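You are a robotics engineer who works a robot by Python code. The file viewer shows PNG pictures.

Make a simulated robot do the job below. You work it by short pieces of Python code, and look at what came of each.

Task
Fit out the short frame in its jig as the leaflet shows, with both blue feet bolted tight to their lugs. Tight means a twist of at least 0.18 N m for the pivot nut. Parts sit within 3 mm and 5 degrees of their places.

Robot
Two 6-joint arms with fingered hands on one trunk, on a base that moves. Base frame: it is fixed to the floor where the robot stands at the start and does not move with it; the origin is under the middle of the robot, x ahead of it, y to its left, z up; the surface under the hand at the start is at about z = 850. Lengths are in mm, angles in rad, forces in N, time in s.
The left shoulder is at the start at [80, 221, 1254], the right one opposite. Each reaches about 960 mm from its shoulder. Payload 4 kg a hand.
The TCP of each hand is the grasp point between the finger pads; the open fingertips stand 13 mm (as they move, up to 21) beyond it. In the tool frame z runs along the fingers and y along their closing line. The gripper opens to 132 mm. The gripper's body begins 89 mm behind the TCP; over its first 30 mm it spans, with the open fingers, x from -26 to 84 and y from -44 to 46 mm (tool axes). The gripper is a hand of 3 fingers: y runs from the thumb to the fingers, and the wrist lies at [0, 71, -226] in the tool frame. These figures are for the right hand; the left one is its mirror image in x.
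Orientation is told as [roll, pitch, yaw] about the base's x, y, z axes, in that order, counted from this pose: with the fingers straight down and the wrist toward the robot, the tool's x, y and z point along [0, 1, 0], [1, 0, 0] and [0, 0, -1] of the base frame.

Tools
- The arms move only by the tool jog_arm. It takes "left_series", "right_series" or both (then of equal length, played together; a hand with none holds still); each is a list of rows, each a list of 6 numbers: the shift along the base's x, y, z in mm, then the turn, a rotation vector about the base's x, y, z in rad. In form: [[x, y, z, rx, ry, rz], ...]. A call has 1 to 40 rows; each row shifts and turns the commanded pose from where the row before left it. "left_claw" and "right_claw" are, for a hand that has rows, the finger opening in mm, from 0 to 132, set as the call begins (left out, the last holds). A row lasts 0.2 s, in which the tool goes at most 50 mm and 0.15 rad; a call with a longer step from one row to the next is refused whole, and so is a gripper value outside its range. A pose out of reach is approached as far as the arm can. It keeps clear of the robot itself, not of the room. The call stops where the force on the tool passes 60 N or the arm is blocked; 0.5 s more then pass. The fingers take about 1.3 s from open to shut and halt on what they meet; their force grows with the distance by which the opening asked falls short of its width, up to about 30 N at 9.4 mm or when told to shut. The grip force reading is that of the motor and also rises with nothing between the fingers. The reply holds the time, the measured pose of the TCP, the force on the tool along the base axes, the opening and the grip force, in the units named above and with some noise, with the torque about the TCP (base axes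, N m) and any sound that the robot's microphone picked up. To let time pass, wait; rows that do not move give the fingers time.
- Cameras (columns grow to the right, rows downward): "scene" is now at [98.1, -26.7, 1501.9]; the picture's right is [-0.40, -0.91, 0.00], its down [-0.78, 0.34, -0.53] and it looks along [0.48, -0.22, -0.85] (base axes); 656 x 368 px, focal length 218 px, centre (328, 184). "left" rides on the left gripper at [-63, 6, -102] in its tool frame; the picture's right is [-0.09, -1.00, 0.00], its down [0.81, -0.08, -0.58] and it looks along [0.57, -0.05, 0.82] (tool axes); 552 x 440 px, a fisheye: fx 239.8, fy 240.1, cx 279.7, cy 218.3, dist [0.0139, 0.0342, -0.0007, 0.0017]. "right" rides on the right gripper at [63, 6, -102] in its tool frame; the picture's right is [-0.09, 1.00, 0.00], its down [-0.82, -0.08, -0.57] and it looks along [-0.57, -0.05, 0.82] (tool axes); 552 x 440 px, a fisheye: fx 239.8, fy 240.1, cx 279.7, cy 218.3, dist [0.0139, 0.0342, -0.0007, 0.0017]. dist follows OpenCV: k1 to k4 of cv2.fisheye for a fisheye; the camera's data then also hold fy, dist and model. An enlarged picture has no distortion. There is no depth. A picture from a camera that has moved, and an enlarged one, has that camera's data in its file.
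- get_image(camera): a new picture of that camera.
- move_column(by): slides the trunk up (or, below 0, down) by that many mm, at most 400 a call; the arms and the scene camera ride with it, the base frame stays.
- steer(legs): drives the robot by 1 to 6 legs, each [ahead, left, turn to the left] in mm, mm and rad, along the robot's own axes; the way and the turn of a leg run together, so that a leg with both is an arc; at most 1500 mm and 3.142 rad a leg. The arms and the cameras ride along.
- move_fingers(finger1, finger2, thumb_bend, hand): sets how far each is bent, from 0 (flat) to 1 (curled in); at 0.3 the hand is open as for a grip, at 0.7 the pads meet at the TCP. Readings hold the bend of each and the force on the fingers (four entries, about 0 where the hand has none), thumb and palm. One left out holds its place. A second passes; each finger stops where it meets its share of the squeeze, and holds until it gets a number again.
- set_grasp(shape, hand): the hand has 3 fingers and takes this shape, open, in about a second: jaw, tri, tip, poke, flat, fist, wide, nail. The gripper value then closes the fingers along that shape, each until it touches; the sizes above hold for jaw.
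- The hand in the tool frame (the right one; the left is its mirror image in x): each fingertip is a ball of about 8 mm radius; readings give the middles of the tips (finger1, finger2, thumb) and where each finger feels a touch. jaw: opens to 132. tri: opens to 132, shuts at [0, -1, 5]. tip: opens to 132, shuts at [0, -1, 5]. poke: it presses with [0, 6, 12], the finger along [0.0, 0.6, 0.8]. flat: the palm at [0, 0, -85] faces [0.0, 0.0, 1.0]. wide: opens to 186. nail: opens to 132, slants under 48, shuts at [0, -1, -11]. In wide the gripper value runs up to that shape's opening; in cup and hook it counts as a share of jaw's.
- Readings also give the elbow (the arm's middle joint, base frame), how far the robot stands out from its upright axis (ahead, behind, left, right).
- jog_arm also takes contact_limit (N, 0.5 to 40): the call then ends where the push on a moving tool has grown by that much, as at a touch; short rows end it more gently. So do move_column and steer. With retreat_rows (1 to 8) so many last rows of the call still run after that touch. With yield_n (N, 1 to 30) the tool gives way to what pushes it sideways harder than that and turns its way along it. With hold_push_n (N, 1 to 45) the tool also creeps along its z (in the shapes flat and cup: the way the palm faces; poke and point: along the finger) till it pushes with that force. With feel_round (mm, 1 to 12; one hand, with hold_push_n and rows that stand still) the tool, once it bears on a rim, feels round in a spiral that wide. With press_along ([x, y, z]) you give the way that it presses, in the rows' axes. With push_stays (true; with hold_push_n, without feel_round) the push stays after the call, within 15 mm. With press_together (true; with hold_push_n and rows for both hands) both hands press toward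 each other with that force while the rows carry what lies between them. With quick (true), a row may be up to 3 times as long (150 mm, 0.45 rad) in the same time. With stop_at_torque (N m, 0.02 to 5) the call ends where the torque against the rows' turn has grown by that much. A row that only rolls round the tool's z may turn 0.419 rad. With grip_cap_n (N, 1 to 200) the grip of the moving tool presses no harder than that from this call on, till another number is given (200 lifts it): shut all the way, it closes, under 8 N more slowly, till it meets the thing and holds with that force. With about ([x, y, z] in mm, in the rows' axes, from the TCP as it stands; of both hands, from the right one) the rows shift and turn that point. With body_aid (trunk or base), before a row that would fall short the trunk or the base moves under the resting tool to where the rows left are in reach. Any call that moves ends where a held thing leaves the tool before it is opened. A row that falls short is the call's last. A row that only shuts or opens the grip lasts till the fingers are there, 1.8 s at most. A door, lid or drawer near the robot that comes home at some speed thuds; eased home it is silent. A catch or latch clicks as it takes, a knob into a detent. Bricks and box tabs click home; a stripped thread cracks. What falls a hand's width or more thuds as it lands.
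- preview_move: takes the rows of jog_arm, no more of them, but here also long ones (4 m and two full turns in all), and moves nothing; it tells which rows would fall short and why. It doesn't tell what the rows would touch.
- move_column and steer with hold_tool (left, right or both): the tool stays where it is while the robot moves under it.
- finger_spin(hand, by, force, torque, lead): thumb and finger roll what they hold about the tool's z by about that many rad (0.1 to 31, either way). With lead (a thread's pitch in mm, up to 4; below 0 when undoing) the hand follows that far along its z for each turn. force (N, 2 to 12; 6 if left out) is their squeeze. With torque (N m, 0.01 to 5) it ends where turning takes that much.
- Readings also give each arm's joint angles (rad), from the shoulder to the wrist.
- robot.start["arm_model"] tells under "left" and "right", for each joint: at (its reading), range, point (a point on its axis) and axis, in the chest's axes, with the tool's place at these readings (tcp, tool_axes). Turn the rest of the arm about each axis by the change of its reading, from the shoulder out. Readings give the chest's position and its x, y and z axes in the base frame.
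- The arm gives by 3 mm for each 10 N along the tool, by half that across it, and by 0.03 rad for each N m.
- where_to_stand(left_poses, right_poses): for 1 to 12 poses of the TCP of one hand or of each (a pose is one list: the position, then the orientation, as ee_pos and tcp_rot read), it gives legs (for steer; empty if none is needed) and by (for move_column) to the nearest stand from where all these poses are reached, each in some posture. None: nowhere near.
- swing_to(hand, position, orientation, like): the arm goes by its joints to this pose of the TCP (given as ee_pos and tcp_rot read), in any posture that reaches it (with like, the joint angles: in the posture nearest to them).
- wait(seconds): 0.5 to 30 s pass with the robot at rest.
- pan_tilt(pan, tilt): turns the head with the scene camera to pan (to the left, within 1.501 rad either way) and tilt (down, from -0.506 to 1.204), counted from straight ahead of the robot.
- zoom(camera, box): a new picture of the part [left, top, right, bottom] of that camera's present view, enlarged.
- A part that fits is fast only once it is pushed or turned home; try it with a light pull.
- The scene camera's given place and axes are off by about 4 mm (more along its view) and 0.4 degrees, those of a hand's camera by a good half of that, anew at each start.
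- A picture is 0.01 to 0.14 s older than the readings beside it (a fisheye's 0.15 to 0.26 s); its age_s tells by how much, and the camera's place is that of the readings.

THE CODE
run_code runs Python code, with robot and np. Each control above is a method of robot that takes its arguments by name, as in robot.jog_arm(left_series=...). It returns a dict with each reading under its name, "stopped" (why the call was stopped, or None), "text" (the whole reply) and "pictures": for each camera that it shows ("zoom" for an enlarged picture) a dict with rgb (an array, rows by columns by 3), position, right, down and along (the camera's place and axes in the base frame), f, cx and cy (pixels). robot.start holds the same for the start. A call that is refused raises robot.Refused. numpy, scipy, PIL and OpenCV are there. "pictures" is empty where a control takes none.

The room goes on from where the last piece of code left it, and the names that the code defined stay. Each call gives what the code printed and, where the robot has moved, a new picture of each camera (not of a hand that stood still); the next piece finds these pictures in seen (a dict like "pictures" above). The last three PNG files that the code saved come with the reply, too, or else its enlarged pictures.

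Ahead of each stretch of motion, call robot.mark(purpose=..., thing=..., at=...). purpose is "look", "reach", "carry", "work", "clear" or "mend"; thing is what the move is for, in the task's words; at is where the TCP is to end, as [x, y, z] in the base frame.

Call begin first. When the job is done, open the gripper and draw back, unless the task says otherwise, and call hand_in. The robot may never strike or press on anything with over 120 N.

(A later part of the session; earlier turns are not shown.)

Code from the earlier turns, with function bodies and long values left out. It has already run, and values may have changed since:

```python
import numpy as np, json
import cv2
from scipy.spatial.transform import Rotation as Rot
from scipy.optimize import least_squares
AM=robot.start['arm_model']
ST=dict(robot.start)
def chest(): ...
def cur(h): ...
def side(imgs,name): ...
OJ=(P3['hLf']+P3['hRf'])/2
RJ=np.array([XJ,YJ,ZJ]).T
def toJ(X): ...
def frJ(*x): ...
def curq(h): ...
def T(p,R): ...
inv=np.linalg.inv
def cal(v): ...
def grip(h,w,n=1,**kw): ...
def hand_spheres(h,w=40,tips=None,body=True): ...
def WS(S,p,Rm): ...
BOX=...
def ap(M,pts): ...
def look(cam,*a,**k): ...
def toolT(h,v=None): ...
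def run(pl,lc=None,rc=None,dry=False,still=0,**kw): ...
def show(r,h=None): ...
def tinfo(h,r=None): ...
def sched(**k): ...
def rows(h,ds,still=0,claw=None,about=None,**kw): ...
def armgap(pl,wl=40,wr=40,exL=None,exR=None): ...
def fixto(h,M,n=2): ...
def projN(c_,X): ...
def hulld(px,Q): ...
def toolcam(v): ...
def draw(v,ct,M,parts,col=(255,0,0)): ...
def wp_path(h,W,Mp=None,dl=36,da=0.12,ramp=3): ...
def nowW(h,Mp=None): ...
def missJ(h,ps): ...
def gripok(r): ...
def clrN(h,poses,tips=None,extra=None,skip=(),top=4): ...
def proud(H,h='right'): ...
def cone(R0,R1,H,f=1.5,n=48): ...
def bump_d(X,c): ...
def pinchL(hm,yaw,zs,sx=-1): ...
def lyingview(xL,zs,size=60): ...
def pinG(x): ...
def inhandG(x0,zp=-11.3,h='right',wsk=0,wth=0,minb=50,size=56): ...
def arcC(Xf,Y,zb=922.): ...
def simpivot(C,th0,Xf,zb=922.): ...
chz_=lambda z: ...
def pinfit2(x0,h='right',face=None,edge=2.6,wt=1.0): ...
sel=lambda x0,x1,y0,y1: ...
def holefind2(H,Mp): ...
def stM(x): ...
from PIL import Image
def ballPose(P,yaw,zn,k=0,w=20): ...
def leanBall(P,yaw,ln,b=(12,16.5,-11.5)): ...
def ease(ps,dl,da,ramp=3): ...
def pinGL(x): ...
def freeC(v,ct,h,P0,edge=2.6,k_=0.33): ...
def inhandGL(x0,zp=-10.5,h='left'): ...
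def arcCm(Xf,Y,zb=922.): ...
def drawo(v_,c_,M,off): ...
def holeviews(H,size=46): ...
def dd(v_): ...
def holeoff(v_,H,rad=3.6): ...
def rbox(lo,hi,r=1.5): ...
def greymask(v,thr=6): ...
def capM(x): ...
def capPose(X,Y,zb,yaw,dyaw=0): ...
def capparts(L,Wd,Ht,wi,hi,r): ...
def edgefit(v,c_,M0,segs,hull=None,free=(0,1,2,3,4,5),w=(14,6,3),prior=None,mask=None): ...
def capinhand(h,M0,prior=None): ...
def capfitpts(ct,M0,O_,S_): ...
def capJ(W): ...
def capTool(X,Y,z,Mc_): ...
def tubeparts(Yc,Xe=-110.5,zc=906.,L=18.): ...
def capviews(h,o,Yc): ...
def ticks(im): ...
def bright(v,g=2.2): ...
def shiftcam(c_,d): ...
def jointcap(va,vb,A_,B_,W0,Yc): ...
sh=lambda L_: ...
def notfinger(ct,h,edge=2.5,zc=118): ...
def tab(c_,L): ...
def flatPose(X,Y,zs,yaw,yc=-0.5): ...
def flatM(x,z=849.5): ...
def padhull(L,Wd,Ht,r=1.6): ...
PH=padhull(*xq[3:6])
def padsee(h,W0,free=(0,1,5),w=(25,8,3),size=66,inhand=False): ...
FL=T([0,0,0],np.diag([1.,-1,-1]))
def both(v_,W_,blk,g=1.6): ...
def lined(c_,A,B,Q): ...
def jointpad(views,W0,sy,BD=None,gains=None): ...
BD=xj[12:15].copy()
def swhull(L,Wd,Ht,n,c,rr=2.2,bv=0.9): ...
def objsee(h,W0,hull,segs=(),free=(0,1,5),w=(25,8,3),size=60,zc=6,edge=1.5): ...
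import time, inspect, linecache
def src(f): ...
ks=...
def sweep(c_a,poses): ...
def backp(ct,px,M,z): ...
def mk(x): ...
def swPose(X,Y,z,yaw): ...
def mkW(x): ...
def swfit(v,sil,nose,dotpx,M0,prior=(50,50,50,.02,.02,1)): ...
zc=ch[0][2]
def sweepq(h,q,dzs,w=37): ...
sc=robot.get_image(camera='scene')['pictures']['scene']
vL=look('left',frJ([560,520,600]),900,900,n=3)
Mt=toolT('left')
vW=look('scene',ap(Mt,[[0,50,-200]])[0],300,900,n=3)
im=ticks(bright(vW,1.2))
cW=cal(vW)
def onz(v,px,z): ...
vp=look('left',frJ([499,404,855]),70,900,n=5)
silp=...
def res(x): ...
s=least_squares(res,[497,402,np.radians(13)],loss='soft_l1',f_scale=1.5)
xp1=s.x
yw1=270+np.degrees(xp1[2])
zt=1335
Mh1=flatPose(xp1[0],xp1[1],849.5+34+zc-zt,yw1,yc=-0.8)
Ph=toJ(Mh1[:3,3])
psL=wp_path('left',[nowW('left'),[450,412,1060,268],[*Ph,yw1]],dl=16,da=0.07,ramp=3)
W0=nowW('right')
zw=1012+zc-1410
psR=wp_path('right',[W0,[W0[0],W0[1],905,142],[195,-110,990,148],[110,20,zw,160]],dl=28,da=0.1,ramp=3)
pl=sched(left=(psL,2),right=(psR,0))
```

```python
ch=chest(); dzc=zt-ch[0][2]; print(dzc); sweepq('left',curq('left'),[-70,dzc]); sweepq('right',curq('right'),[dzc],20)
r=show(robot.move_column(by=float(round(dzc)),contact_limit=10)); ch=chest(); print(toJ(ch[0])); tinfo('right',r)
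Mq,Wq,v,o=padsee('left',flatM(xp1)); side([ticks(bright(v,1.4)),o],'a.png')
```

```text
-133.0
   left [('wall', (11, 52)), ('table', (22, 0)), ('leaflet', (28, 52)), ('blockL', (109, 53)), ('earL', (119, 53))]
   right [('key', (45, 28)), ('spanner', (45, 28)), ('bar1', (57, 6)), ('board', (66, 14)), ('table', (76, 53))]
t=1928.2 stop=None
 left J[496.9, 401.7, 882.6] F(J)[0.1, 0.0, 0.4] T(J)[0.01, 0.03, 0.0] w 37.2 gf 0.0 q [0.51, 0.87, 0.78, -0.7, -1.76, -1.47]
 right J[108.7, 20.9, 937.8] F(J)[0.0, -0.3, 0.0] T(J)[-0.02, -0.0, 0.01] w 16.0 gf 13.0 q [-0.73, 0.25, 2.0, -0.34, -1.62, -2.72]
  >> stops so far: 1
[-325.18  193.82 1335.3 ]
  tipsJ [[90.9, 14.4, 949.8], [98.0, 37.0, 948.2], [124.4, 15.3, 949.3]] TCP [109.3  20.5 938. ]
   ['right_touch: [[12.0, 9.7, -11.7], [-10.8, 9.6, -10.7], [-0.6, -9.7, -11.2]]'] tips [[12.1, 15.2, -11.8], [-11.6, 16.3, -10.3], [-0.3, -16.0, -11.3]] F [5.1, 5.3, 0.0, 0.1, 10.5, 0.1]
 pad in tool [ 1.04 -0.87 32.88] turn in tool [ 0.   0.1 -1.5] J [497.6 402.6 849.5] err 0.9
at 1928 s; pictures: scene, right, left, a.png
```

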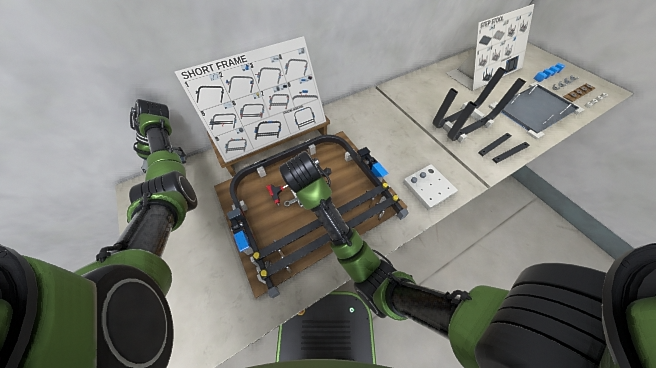

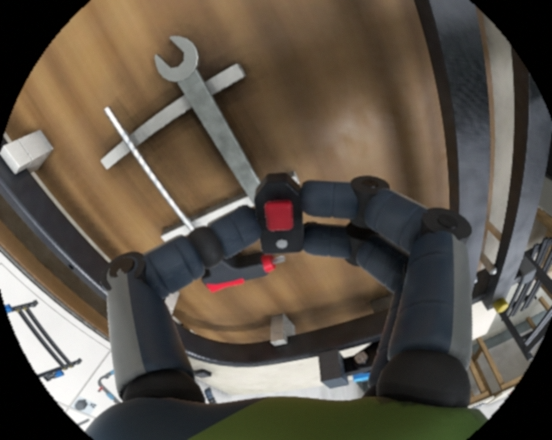

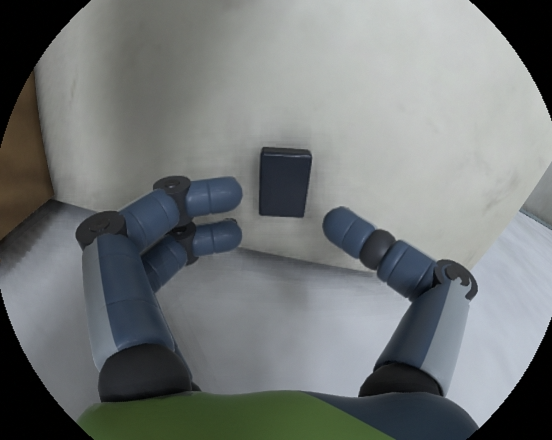

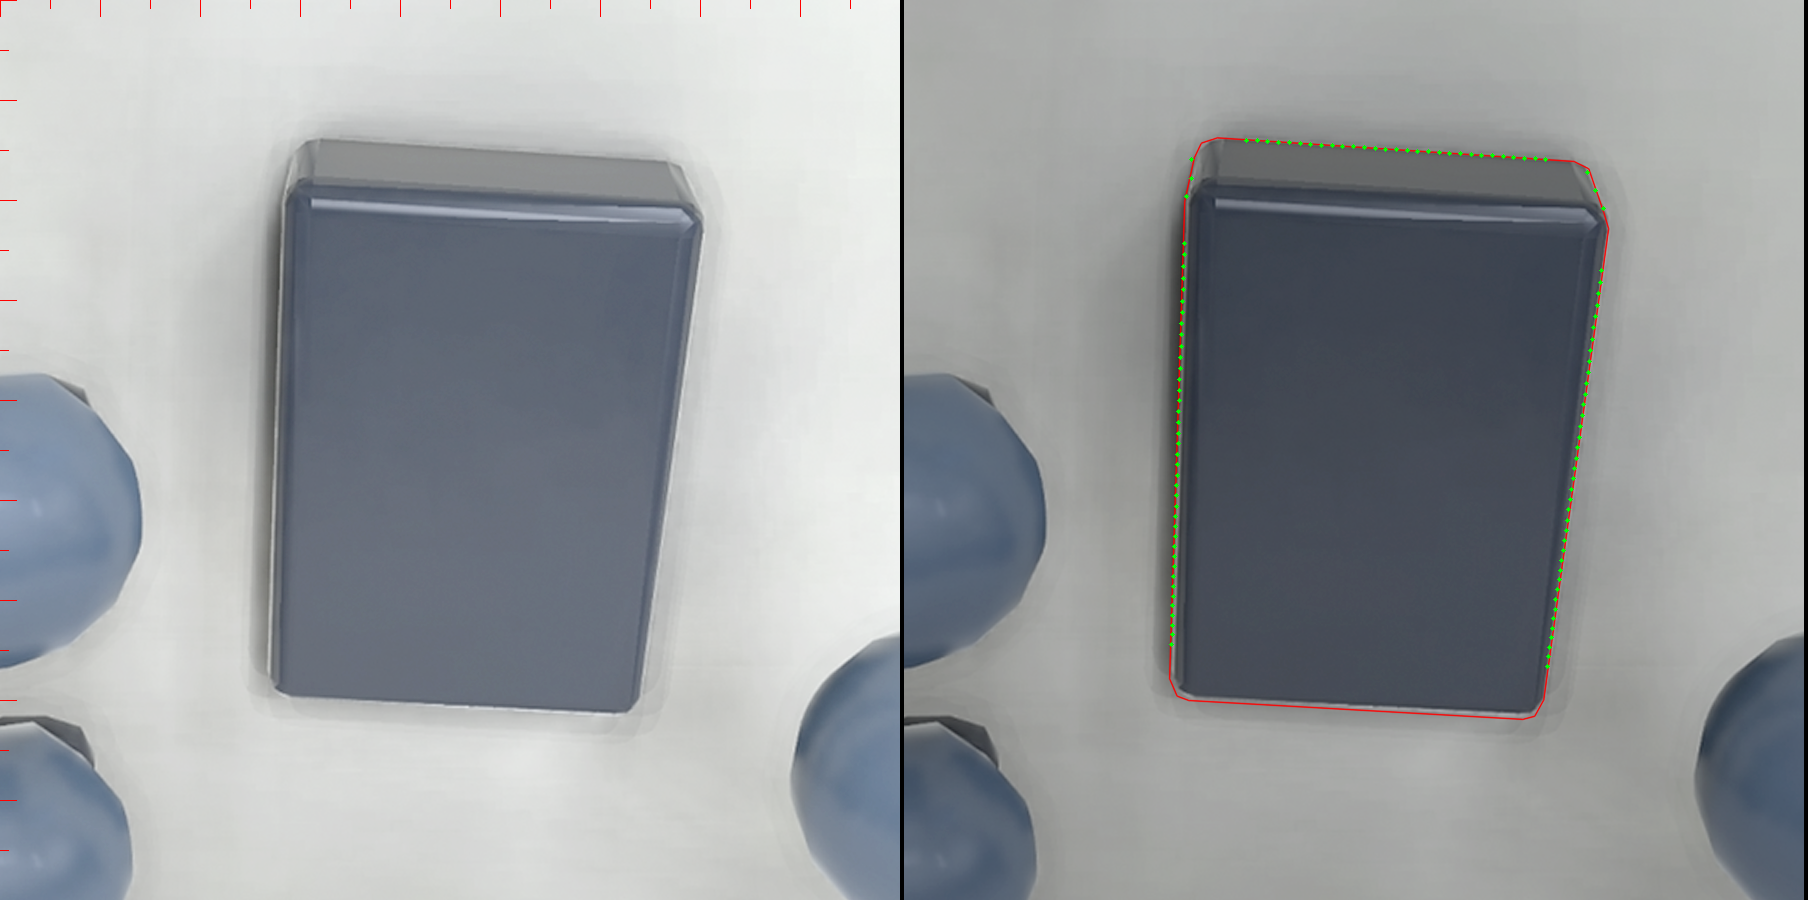

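```python
Rp=RJ.T@Wq[:3,:3]; yw1=270+np.degrees(np.arctan2(Rp[1,0],Rp[0,0])); Pq=toJ(Wq[:3,3]); print(yw1)
Mg1=flatPose(Pq[0]-0.3,Pq[1],849.5,yw1,yc=-0.8); e,rv=fixto('left',Mg1); d=e; dz=d[2]+4
robot.mark(purpose="reach", thing="black pad", at=Mg1[:3,3].round(1).tolist())
r=rows('left',[(d[0]*.35,d[1]*.35,dz*.15,*(rv/2)),(d[0]*.4,d[1]*.4,dz*.32,*(rv/2)),(d[0]*.25,d[1]*.25,dz*.33),(0,0,dz*.2)],still=3); tinfo('left',r)
Mq,Wq2,v,o=padsee('left',Wq); side([ticks(bright(v,1.4)),o],'a.png')
```

```text
281.7600990526737
  to go [  0.6   0.2 -34.3] [ 1. -1. 26.]
t=1929.7 stop=None
 left J[498.5, 403.2, 853.3] F(J)[0.5, -0.0, 0.9] T(J)[0.01, -0.02, 0.01] w 37.2 gf 0.1 q [0.51, 0.9, 0.64, -0.68, -1.68, -1.38]
  >> stops so far: 1
  tipsJ [[491.3, 374.8, 864.2], [515.9, 379.3, 864.1], [493.1, 429.9, 865.1]] TCP [498.5 402.4 852.8]
   [] tips [[-12.5, 25.6, -11.4], [12.5, 26.1, -11.4], [0.1, -28.0, -12.3]] F [0.0, 0.0, 0.1, 0.0, 0.0, 0.0]
 pad in tool [ 0.46 -1.22  3.3 ] turn in tool [-0.   0.2 -0.8] J [498.7 403.7 849.5] err 0.97
at 1930 s; pictures: scene, left, a.png
```

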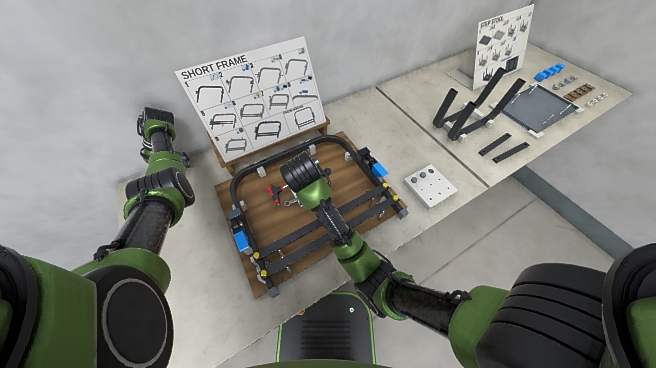

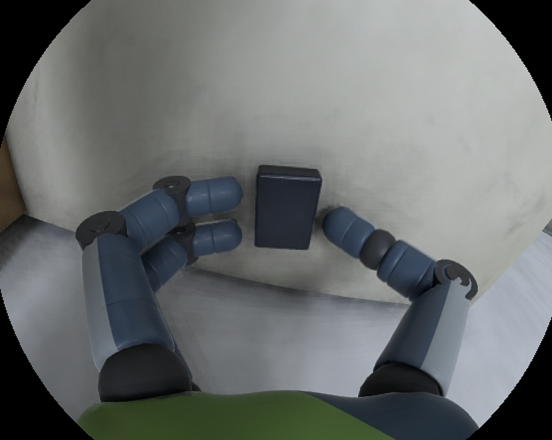

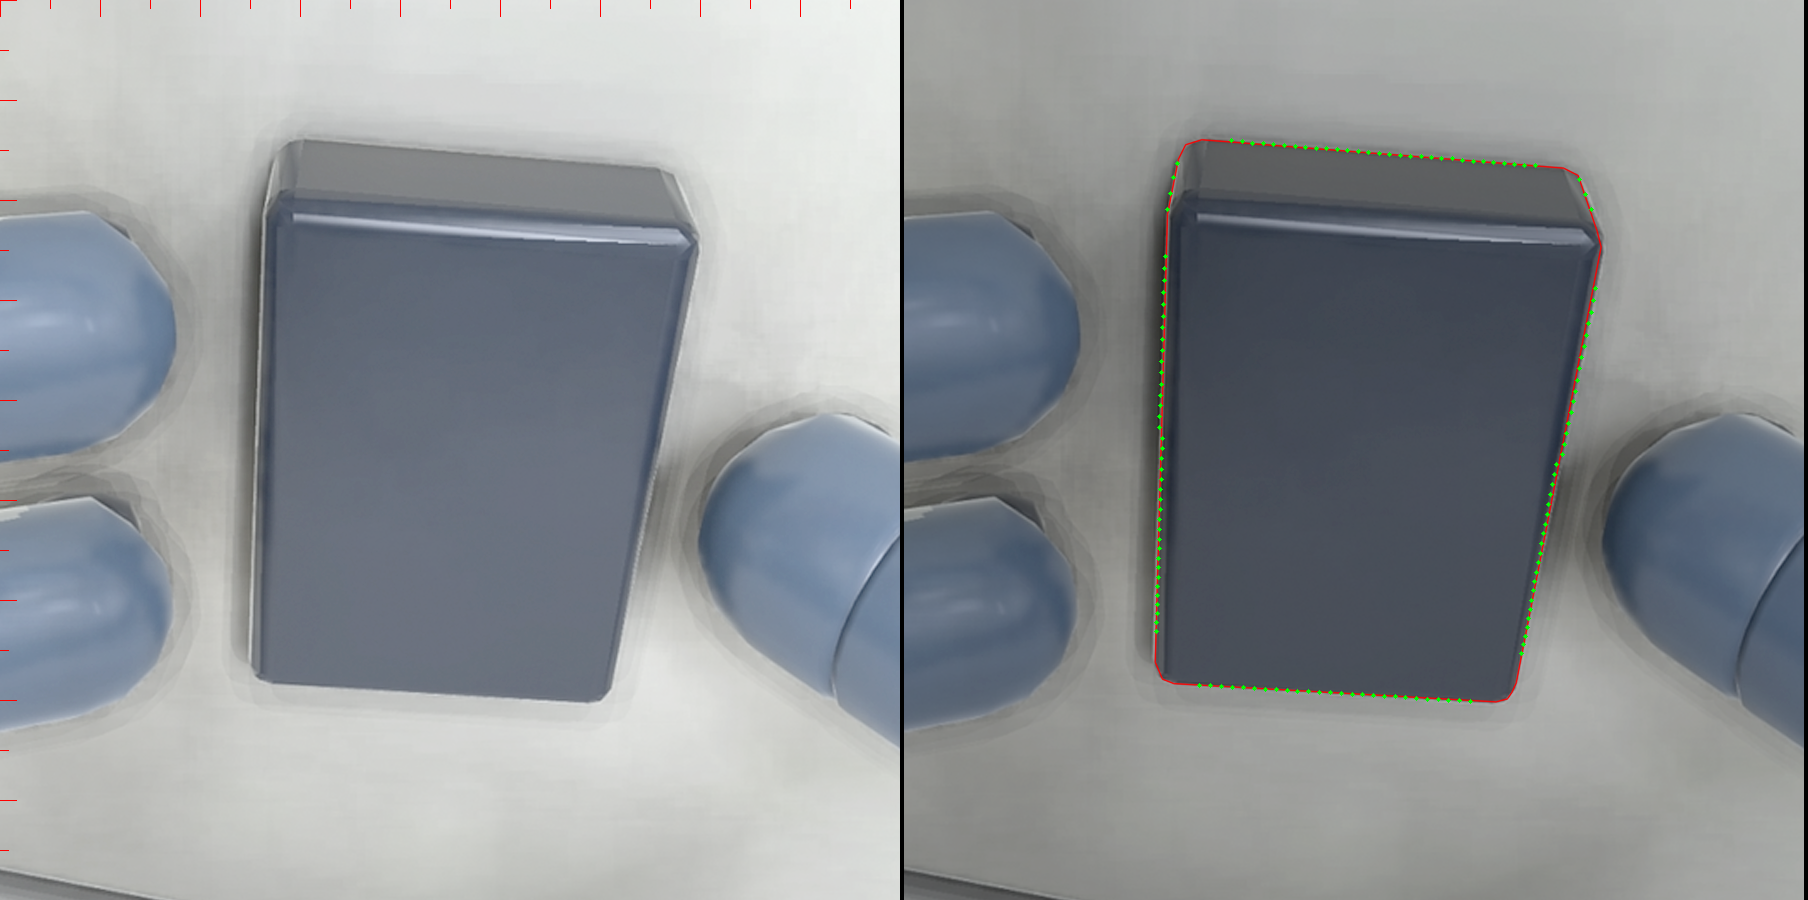

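```python
r=rows('left',[(0,0.3,-1.3,0,0,0.005)]*2+[(0,0,-1.3)]*5,contact_limit=3); tinfo('left',r)
r=grip('left',0,3,grip_cap_n=14,hold_push_n=3); tinfo('left',r)
Mq,Wq3,v,o=padsee('left',Wq2,w=(14,6,3)); side([ticks(bright(v,1.4)),o],'a.png'); print(ap(inv(Mq),ST['left_touch']).round(1))
```

```text
t=1931.5 stop=stopped in row 6 (left hand): the force on the tool changed by as much as was asked; the commanded pose now lies on the row's line, as far along as the tool got
 left J[499.8, 402.1, 848.3] F(J)[-1.3, 0.4, 2.8] T(J)[-0.03, 0.03, 0.0] w 37.5 gf 0.1 q [0.51, 0.91, 0.61, -0.68, -1.67, -1.35]
  >> stops so far: 1 | stopped in row 6 (left hand): the force on the tool changed by as much as was asked; the commanded pose now lies on the row's line, as far along as the tool got
  tipsJ [[492.5, 374.1, 859.7], [517.1, 378.9, 859.8], [493.4, 429.1, 860.8]] TCP [499.3 401.8 848.4]
   ['left_touch: [-, -, [-1.7, -26.5, -1.2]]'] tips [[-12.5, 25.6, -11.4], [12.5, 26.1, -11.4], [0.1, -28.0, -12.3]] F [0.1, 0.1, 0.0, 0.1, 2.1, 0.0]
t=1934.0 stop=None
 left J[498.0, 402.1, 847.4] F(J)[0.0, -0.8, 2.5] T(J)[-0.01, -0.01, 0.02] w 25.7 gf 14.5 q [0.51, 0.9, 0.62, -0.68, -1.67, -1.35]
  >> stops so far: 1
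  tips [[-12.6, 20.2, -10.3], [12.3, 20.7, -11.6], [-0.2, -20.1, -13.2]] forces [6.6, 6.0, 0.0, 0.1, 13.3, 0.0]
  tipsJ [[489.8, 379.3, 857.6], [514.3, 384.2, 859.0], [493.3, 421.4, 860.6]] TCP [497.9 401.8 847.3]
   ['left_touch: [[-11.3, 13.6, -11.8], [12.8, 15.6, -11.6], [0.4, -14.4, -11.8]]'] tips [[-12.6, 20.2, -10.3], [12.3, 20.7, -11.6], [-0.2, -20.1, -13.2]] F [6.6, 6.0, 0.0, 0.1, 13.3, 0.0]
 pad in tool [ 0.53 -1.15 -2.15] turn in tool [-0.1 -0.3  1.1] J [498.1 403.  849.5] err 0.43
[[-11.6 -15.    9.6]
 [ 12.5 -16.5   9.5]
 [ -0.4  13.2   9.7]]
at 1934 s; pictures: scene, left, a.png
```

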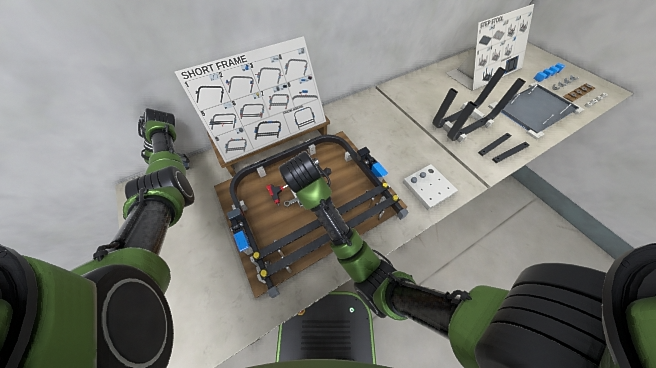

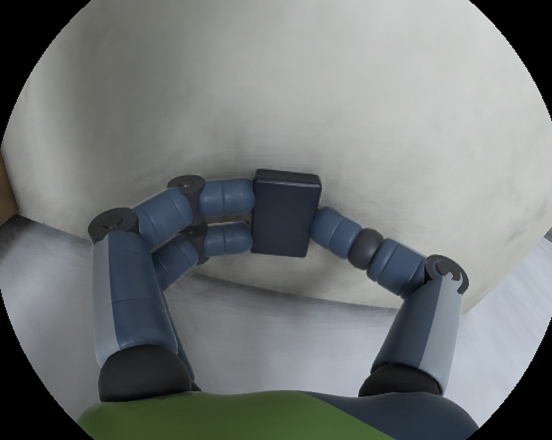

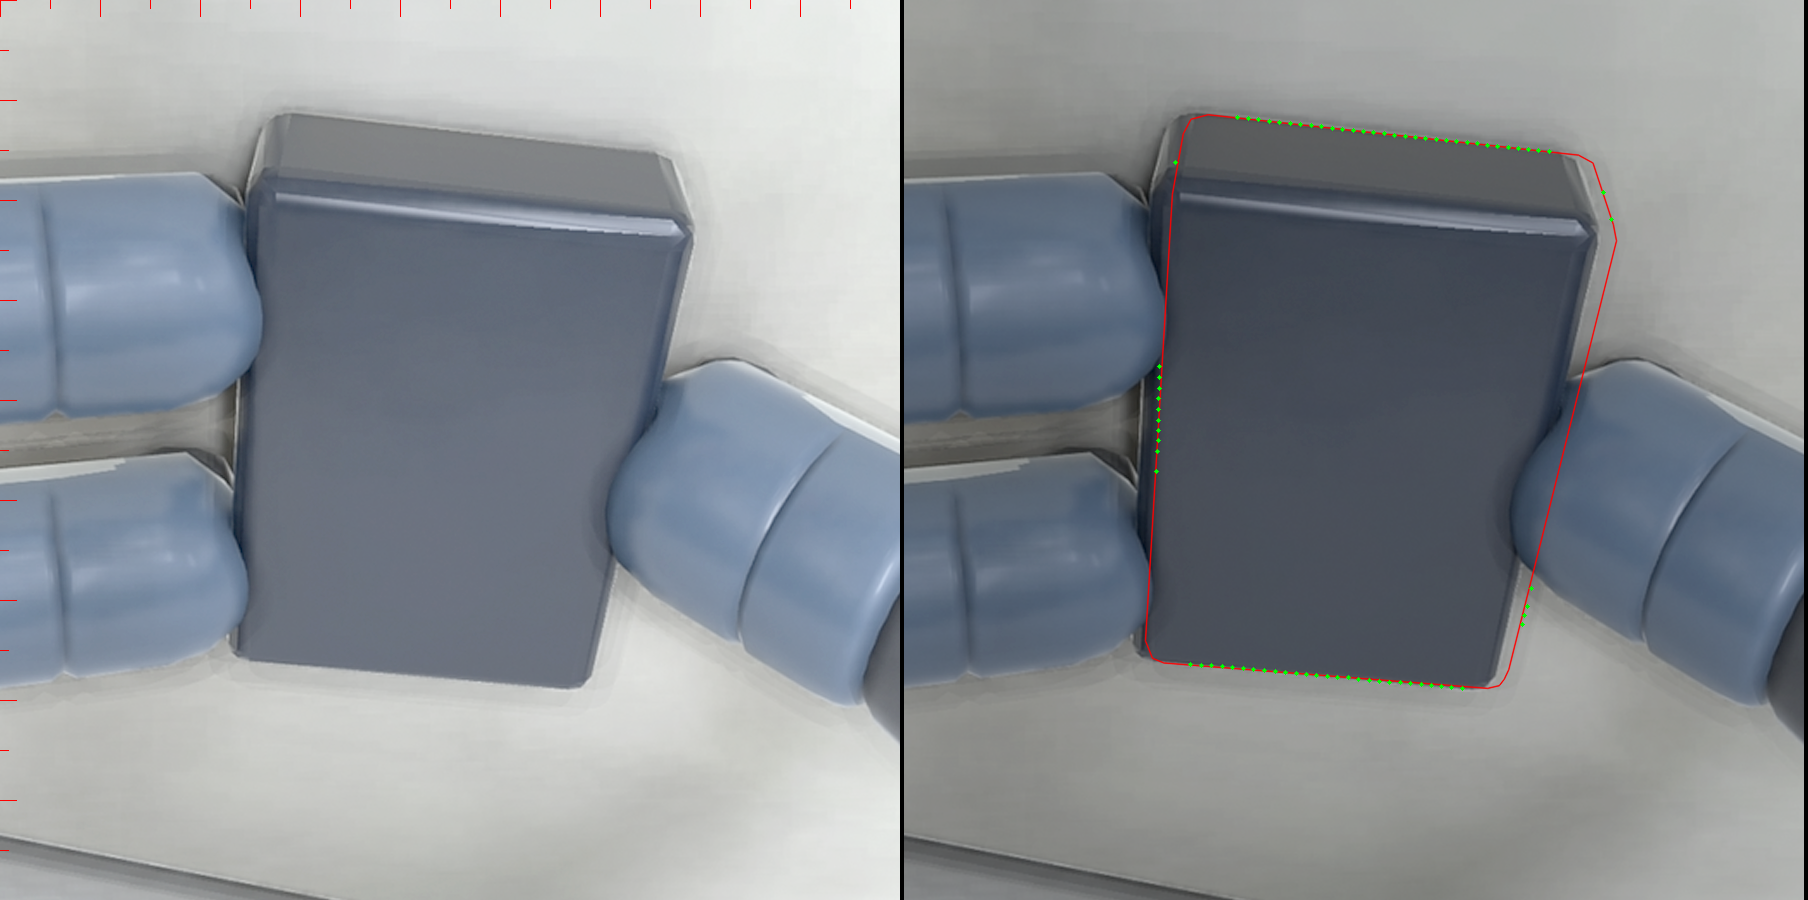

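```python
robot.mark(purpose="carry", thing="black pad", at=frJ([147.5,243.15,950]).round(1).tolist())
r=show(robot.move_column(by=75.,contact_limit=15)); ch=chest(); print(toJ(ch[0])); tinfo('right',r); tinfo('left',r)
Mpad=T([0.5,0.1,-2.0],Mq[:3,:3]); Mt=toolT('left'); v=look('left',ap(Mt@Mpad,[[0,0,8]])[0],66,900,n=4); side([ticks(bright(v,1.4)),draw(v,toolcam(v),Mpad,[PH])],'a.png')
```

```text
t=1939.4 stop=None
 left J[497.3, 403.2, 921.9] F(J)[-0.5, 0.7, -0.6] T(J)[0.02, 0.02, -0.02] w 25.3 gf 13.8 q [0.51, 0.9, 0.61, -0.68, -1.67, -1.34]
 right J[110.1, 20.2, 1011.9] F(J)[-0.9, -0.1, 0.2] T(J)[0.0, -0.01, -0.03] w 16.0 gf 12.6 q [-0.73, 0.25, 1.99, -0.34, -1.61, -2.72]
  >> stops so far: 1
[-323.99  194.7  1411.3 ]
  tipsJ [[92.3, 13.8, 1023.8], [99.5, 36.4, 1022.1], [125.9, 14.7, 1023.2]] TCP [ 110.8   19.8 1011.9]
   ['right_touch: [[11.7, 10.1, -11.8], [-11.2, 10.1, -11.4], [-0.7, -9.8, -11.4]]'] tips [[12.1, 15.2, -11.8], [-11.6, 16.3, -10.3], [-0.3, -16.0, -11.3]] F [5.1, 5.6, 0.1, 0.0, 10.8, 0.0]
  tipsJ [[489.9, 381.4, 933.8], [513.6, 385.2, 933.1], [492.9, 423.4, 934.1]] TCP [497.2 402.8 921.5]
   ['left_touch: [[-10.9, 14.0, -12.3], [11.9, 13.7, -11.8], [0.1, -15.5, -13.6]]'] tips [[-11.7, 19.3, -12.4], [12.3, 20.7, -11.6], [0.3, -21.1, -12.5]] F [6.1, 6.0, 0.0, 0.0, 12.0, 0.0]
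at 1939 s; pictures: scene, right, left, a.png
```

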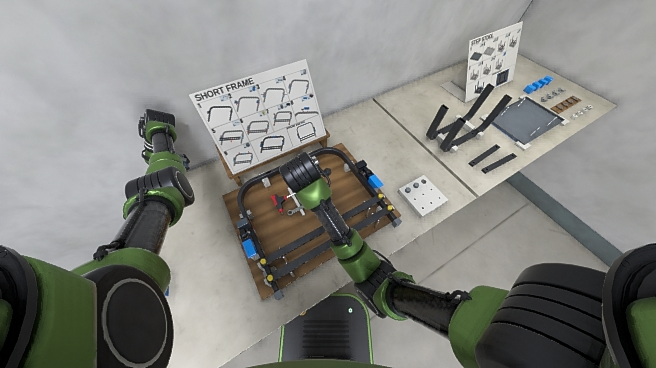

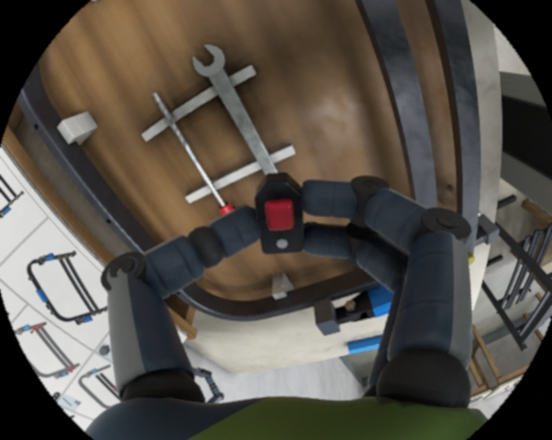

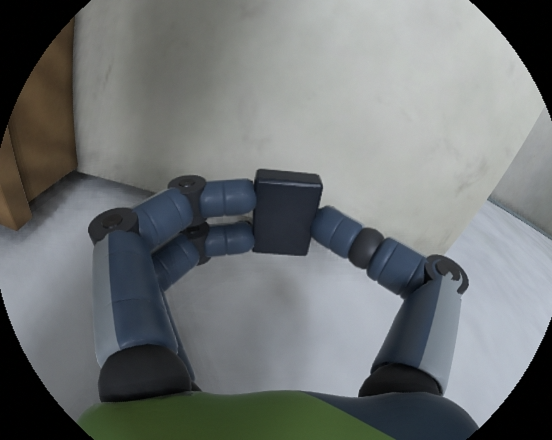

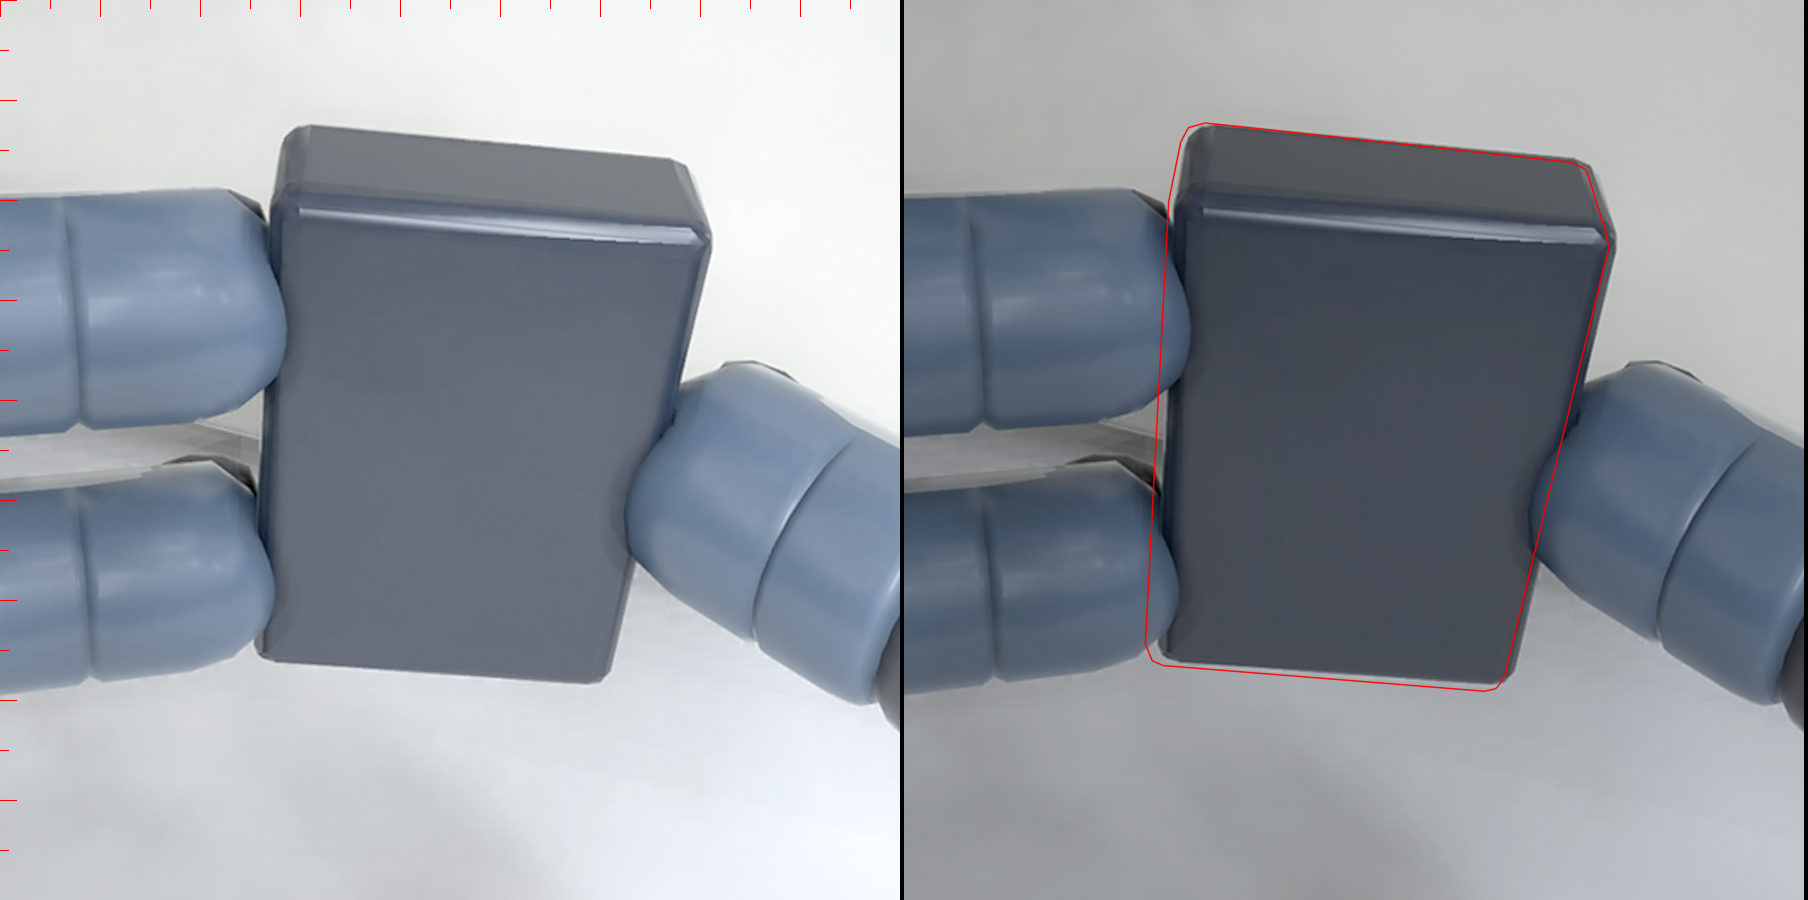

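```python
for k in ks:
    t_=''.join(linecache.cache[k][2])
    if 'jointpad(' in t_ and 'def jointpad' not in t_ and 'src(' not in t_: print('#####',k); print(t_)
def padfit(v,sil,M0,pl=(),prior=(50,50,0.7,.02,.02,1)):
    ct=toolcam(v)
    def mk_(x): return T(M0[:3,3]+x[:3],Rot.from_rotvec(x[3:6]).as_matrix()@M0[:3,:3])
    def res(x):
        M=mk_(x); return np.r_[hulld(projN(ct,ap(M,PH)),np.array(sil,float)),x/np.array(prior)]
    s=least_squares(res,np.zeros(6),loss='soft_l1',f_scale=1.5,x_scale=[1,1,1,.03,.03,.03]); M=mk_(s.x)
    print(' in tool',M[:3,3].round(2),np.degrees(Rot.from_matrix(M[:3,:3]@np.diag([1,-1,-1])).as_rotvec()).round(1),'rms',np.sqrt(np.mean(s.fun**2)).round(2)); return M,draw(v,ct,M,[PH])
Mpad,o=padfit(v,[(310,125),(490,141),(672,158),(700,195),(711,245),(690,335),(630,580),(612,665),(590,683),(440,672),(280,661),(257,645),(262,430),(277,170)],Mpad)
vb=look('right',frJ([147.5,243.15,950]),90,900,n=4); bk=rbox([147.5-BD[0]/2,243.15-BD[1]/2,957.8-BD[2]],[147.5+BD[0]/2,243.15+BD[1]/2,957.8],0.9)@RJ.T+OJ
vc=look('scene',frJ([147.5,243.15,950]),90,900,n=4)
side([draw(vb,cal(vb),np.eye(4),[bk]),draw(vc,cal(vc),np.eye(4),[bk])],'a.png'); side([o],'b.png'); print(BD)
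```

```text
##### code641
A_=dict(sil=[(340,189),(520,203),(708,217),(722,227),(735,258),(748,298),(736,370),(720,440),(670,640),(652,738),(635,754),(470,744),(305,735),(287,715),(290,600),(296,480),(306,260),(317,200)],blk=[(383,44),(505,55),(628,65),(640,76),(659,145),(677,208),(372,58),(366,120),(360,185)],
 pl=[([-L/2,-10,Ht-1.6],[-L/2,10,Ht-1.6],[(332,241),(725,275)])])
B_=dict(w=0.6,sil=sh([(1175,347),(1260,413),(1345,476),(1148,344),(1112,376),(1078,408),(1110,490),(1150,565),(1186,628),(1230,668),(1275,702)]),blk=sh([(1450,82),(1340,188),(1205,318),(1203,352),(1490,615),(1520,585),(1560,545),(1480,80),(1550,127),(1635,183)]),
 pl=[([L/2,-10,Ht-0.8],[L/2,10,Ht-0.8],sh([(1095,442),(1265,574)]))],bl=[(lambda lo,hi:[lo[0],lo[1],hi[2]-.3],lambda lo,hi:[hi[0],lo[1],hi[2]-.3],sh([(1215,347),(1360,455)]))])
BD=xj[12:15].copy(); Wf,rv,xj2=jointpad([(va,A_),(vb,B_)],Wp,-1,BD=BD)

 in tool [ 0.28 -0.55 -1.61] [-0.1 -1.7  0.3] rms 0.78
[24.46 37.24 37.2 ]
at 1939 s; pictures: a.png, b.png
```

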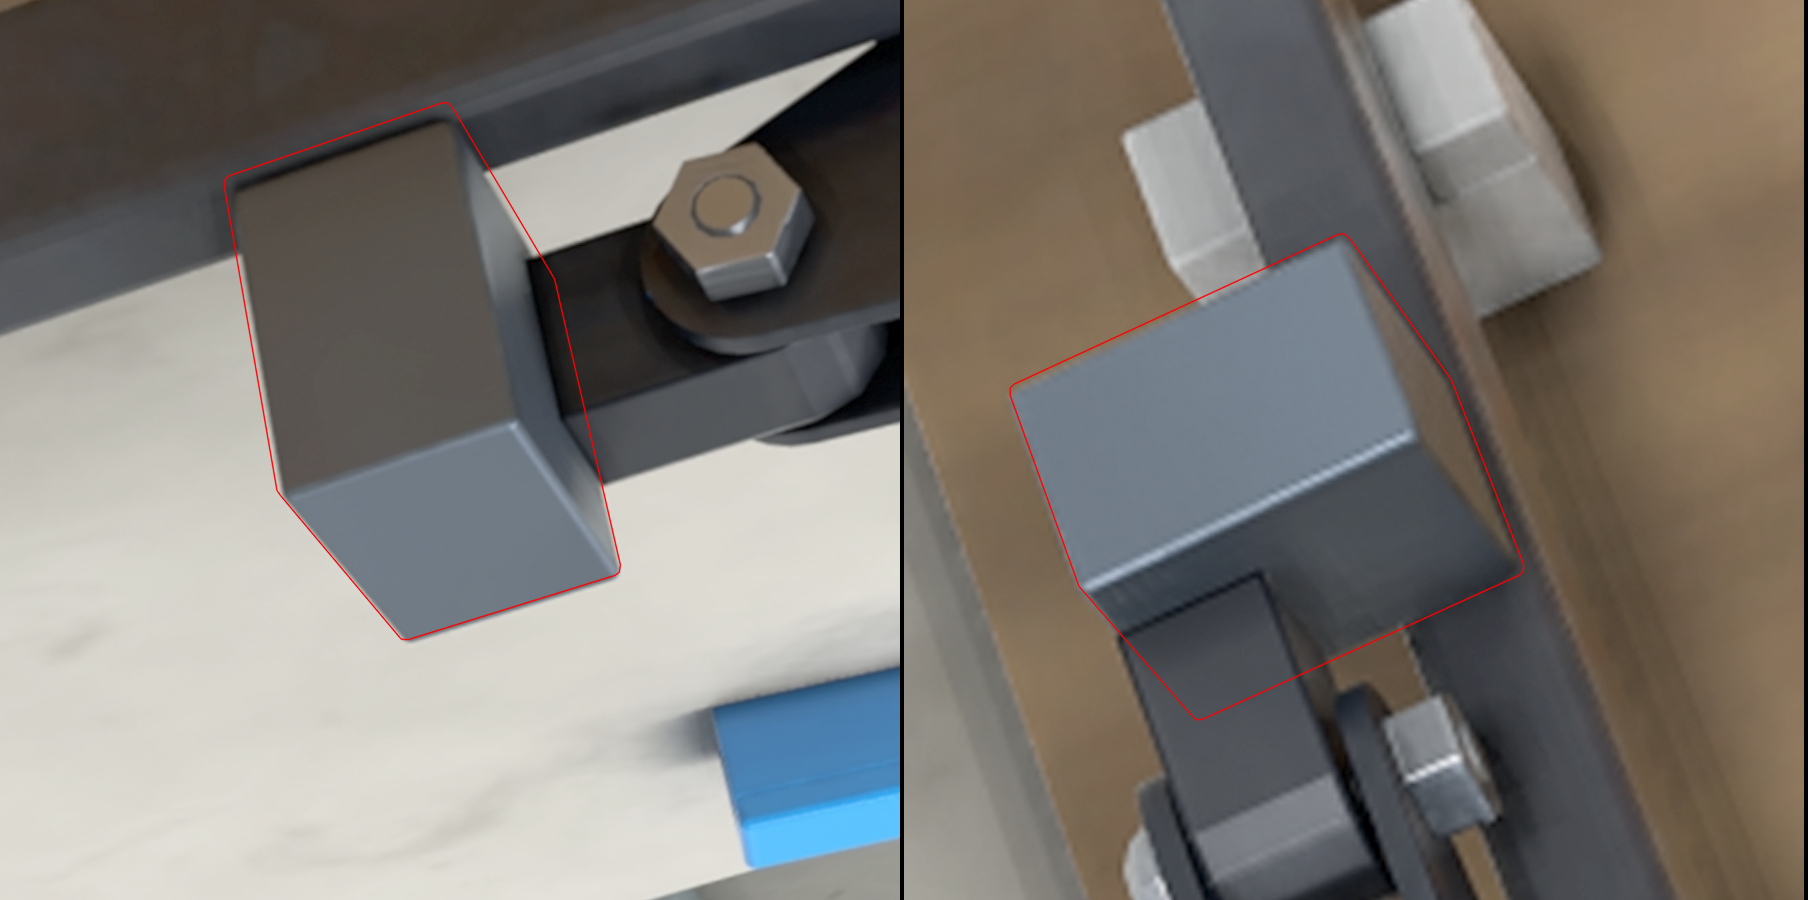

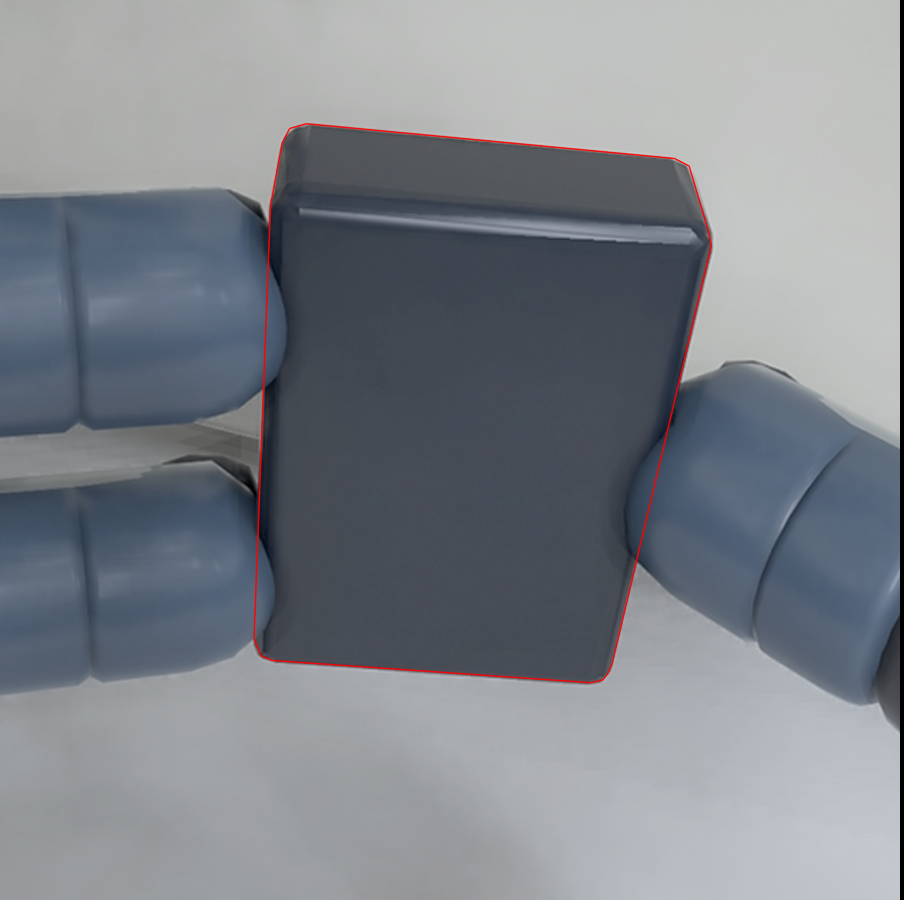

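```python
Mpad=T([0.35,-0.5,-1.7],Rot.from_rotvec(np.radians([0.7,-0.9,0.3])).as_matrix()@np.diag([1,-1,-1.]))
Mp=Mpad@FL; W0=nowW('left',Mp); print(W0)
psL=wp_path('left',[W0,[430,400,955,268],[300,355,990,232],[175,268,993,190],[147.5,243.15,977,180],[147.5,243.15,964.5,180]],Mp,dl=34,da=0.12,ramp=3)
padS=np.array([[x,y,-5,7] for x in(-15,0,15) for y in(-8,8)]); pl=sched(left=(psL,0)); print(len(psL),min(armgap(dict(left=psL,right=[cur('right')]*len(psL))))); clrN('left',psL,extra=padS,top=6)
if run(pl,dry=True):
    robot.mark(purpose="carry", thing="black pad", at=psL[-1][0].round(1).tolist())
    r=run(pl,still=3); tinfo('left',r); msL=missJ('left',psL)
    Mt=toolT('left'); va=look('left',frJ([147.5,243.15,963]),72,900,n=5); vb=look('right',frJ([147.5,243.15,958]),72,900,n=6); Wp=toolT('left',va)@Mpad
    side([ticks(bright(va,1.5)),ticks(bright(vb,1.5))],'a.png')
```

```text
[497.44 403.34 923.22 282.08]
20 92
 clear left [('blockL', (3.0, 19, 59)), ('wall', (6.1, 0, 52)), ('lugL', (14.0, 19, 60)), ('earL', (18.0, 19, 55)), ('leaflet', (23.2, 5, 52)), ('footL', (33.2, 19, 5))]
 left: 19 rows, ik err 0.0000, margins [1.35 0.19 0.13 2.15 0.22 0.21], end q [ 0.12 -0.27  0.    2.4  -0.25 -1.49 -2.78], elbow zmin 1034
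every row is in reach
 left: 19 rows, ik err 0.0000, margins [1.35 0.19 0.13 2.15 0.22 0.21], end q [ 0.12 -0.27  0.    2.4  -0.25 -1.49 -2.78], elbow zmin 1034
t=1944.5 stop=None
 left J[146.9, 244.0, 962.8] F(J)[0.1, 0.3, -0.2] T(J)[-0.01, -0.01, 0.02] w 25.1 gf 13.5 q [0.12, -0.27, 2.4, -0.24, -1.49, -2.78]
  >> stops so far: 1
  left J [146.9 244.  962.8]  miss(J) [-0.1  0.  -0.4] rot miss [-1.  2.  1.]
  tipsJ [[127.2, 255.2, 974.8], [126.6, 231.5, 974.5], [168.3, 243.7, 974.6]] TCP [147.  243.7 962.4]
   ['left_touch: [[-12.8, 14.2, -11.4], [12.4, 14.6, -12.5], [-0.4, -15.4, -12.9]]'] tips [[-11.4, 20.0, -12.3], [12.3, 20.7, -11.6], [0.3, -21.1, -12.5]] F [5.3, 6.1, 0.2, 0.0, 11.5, 0.1]
at 1944 s; pictures: scene, left, a.png
```

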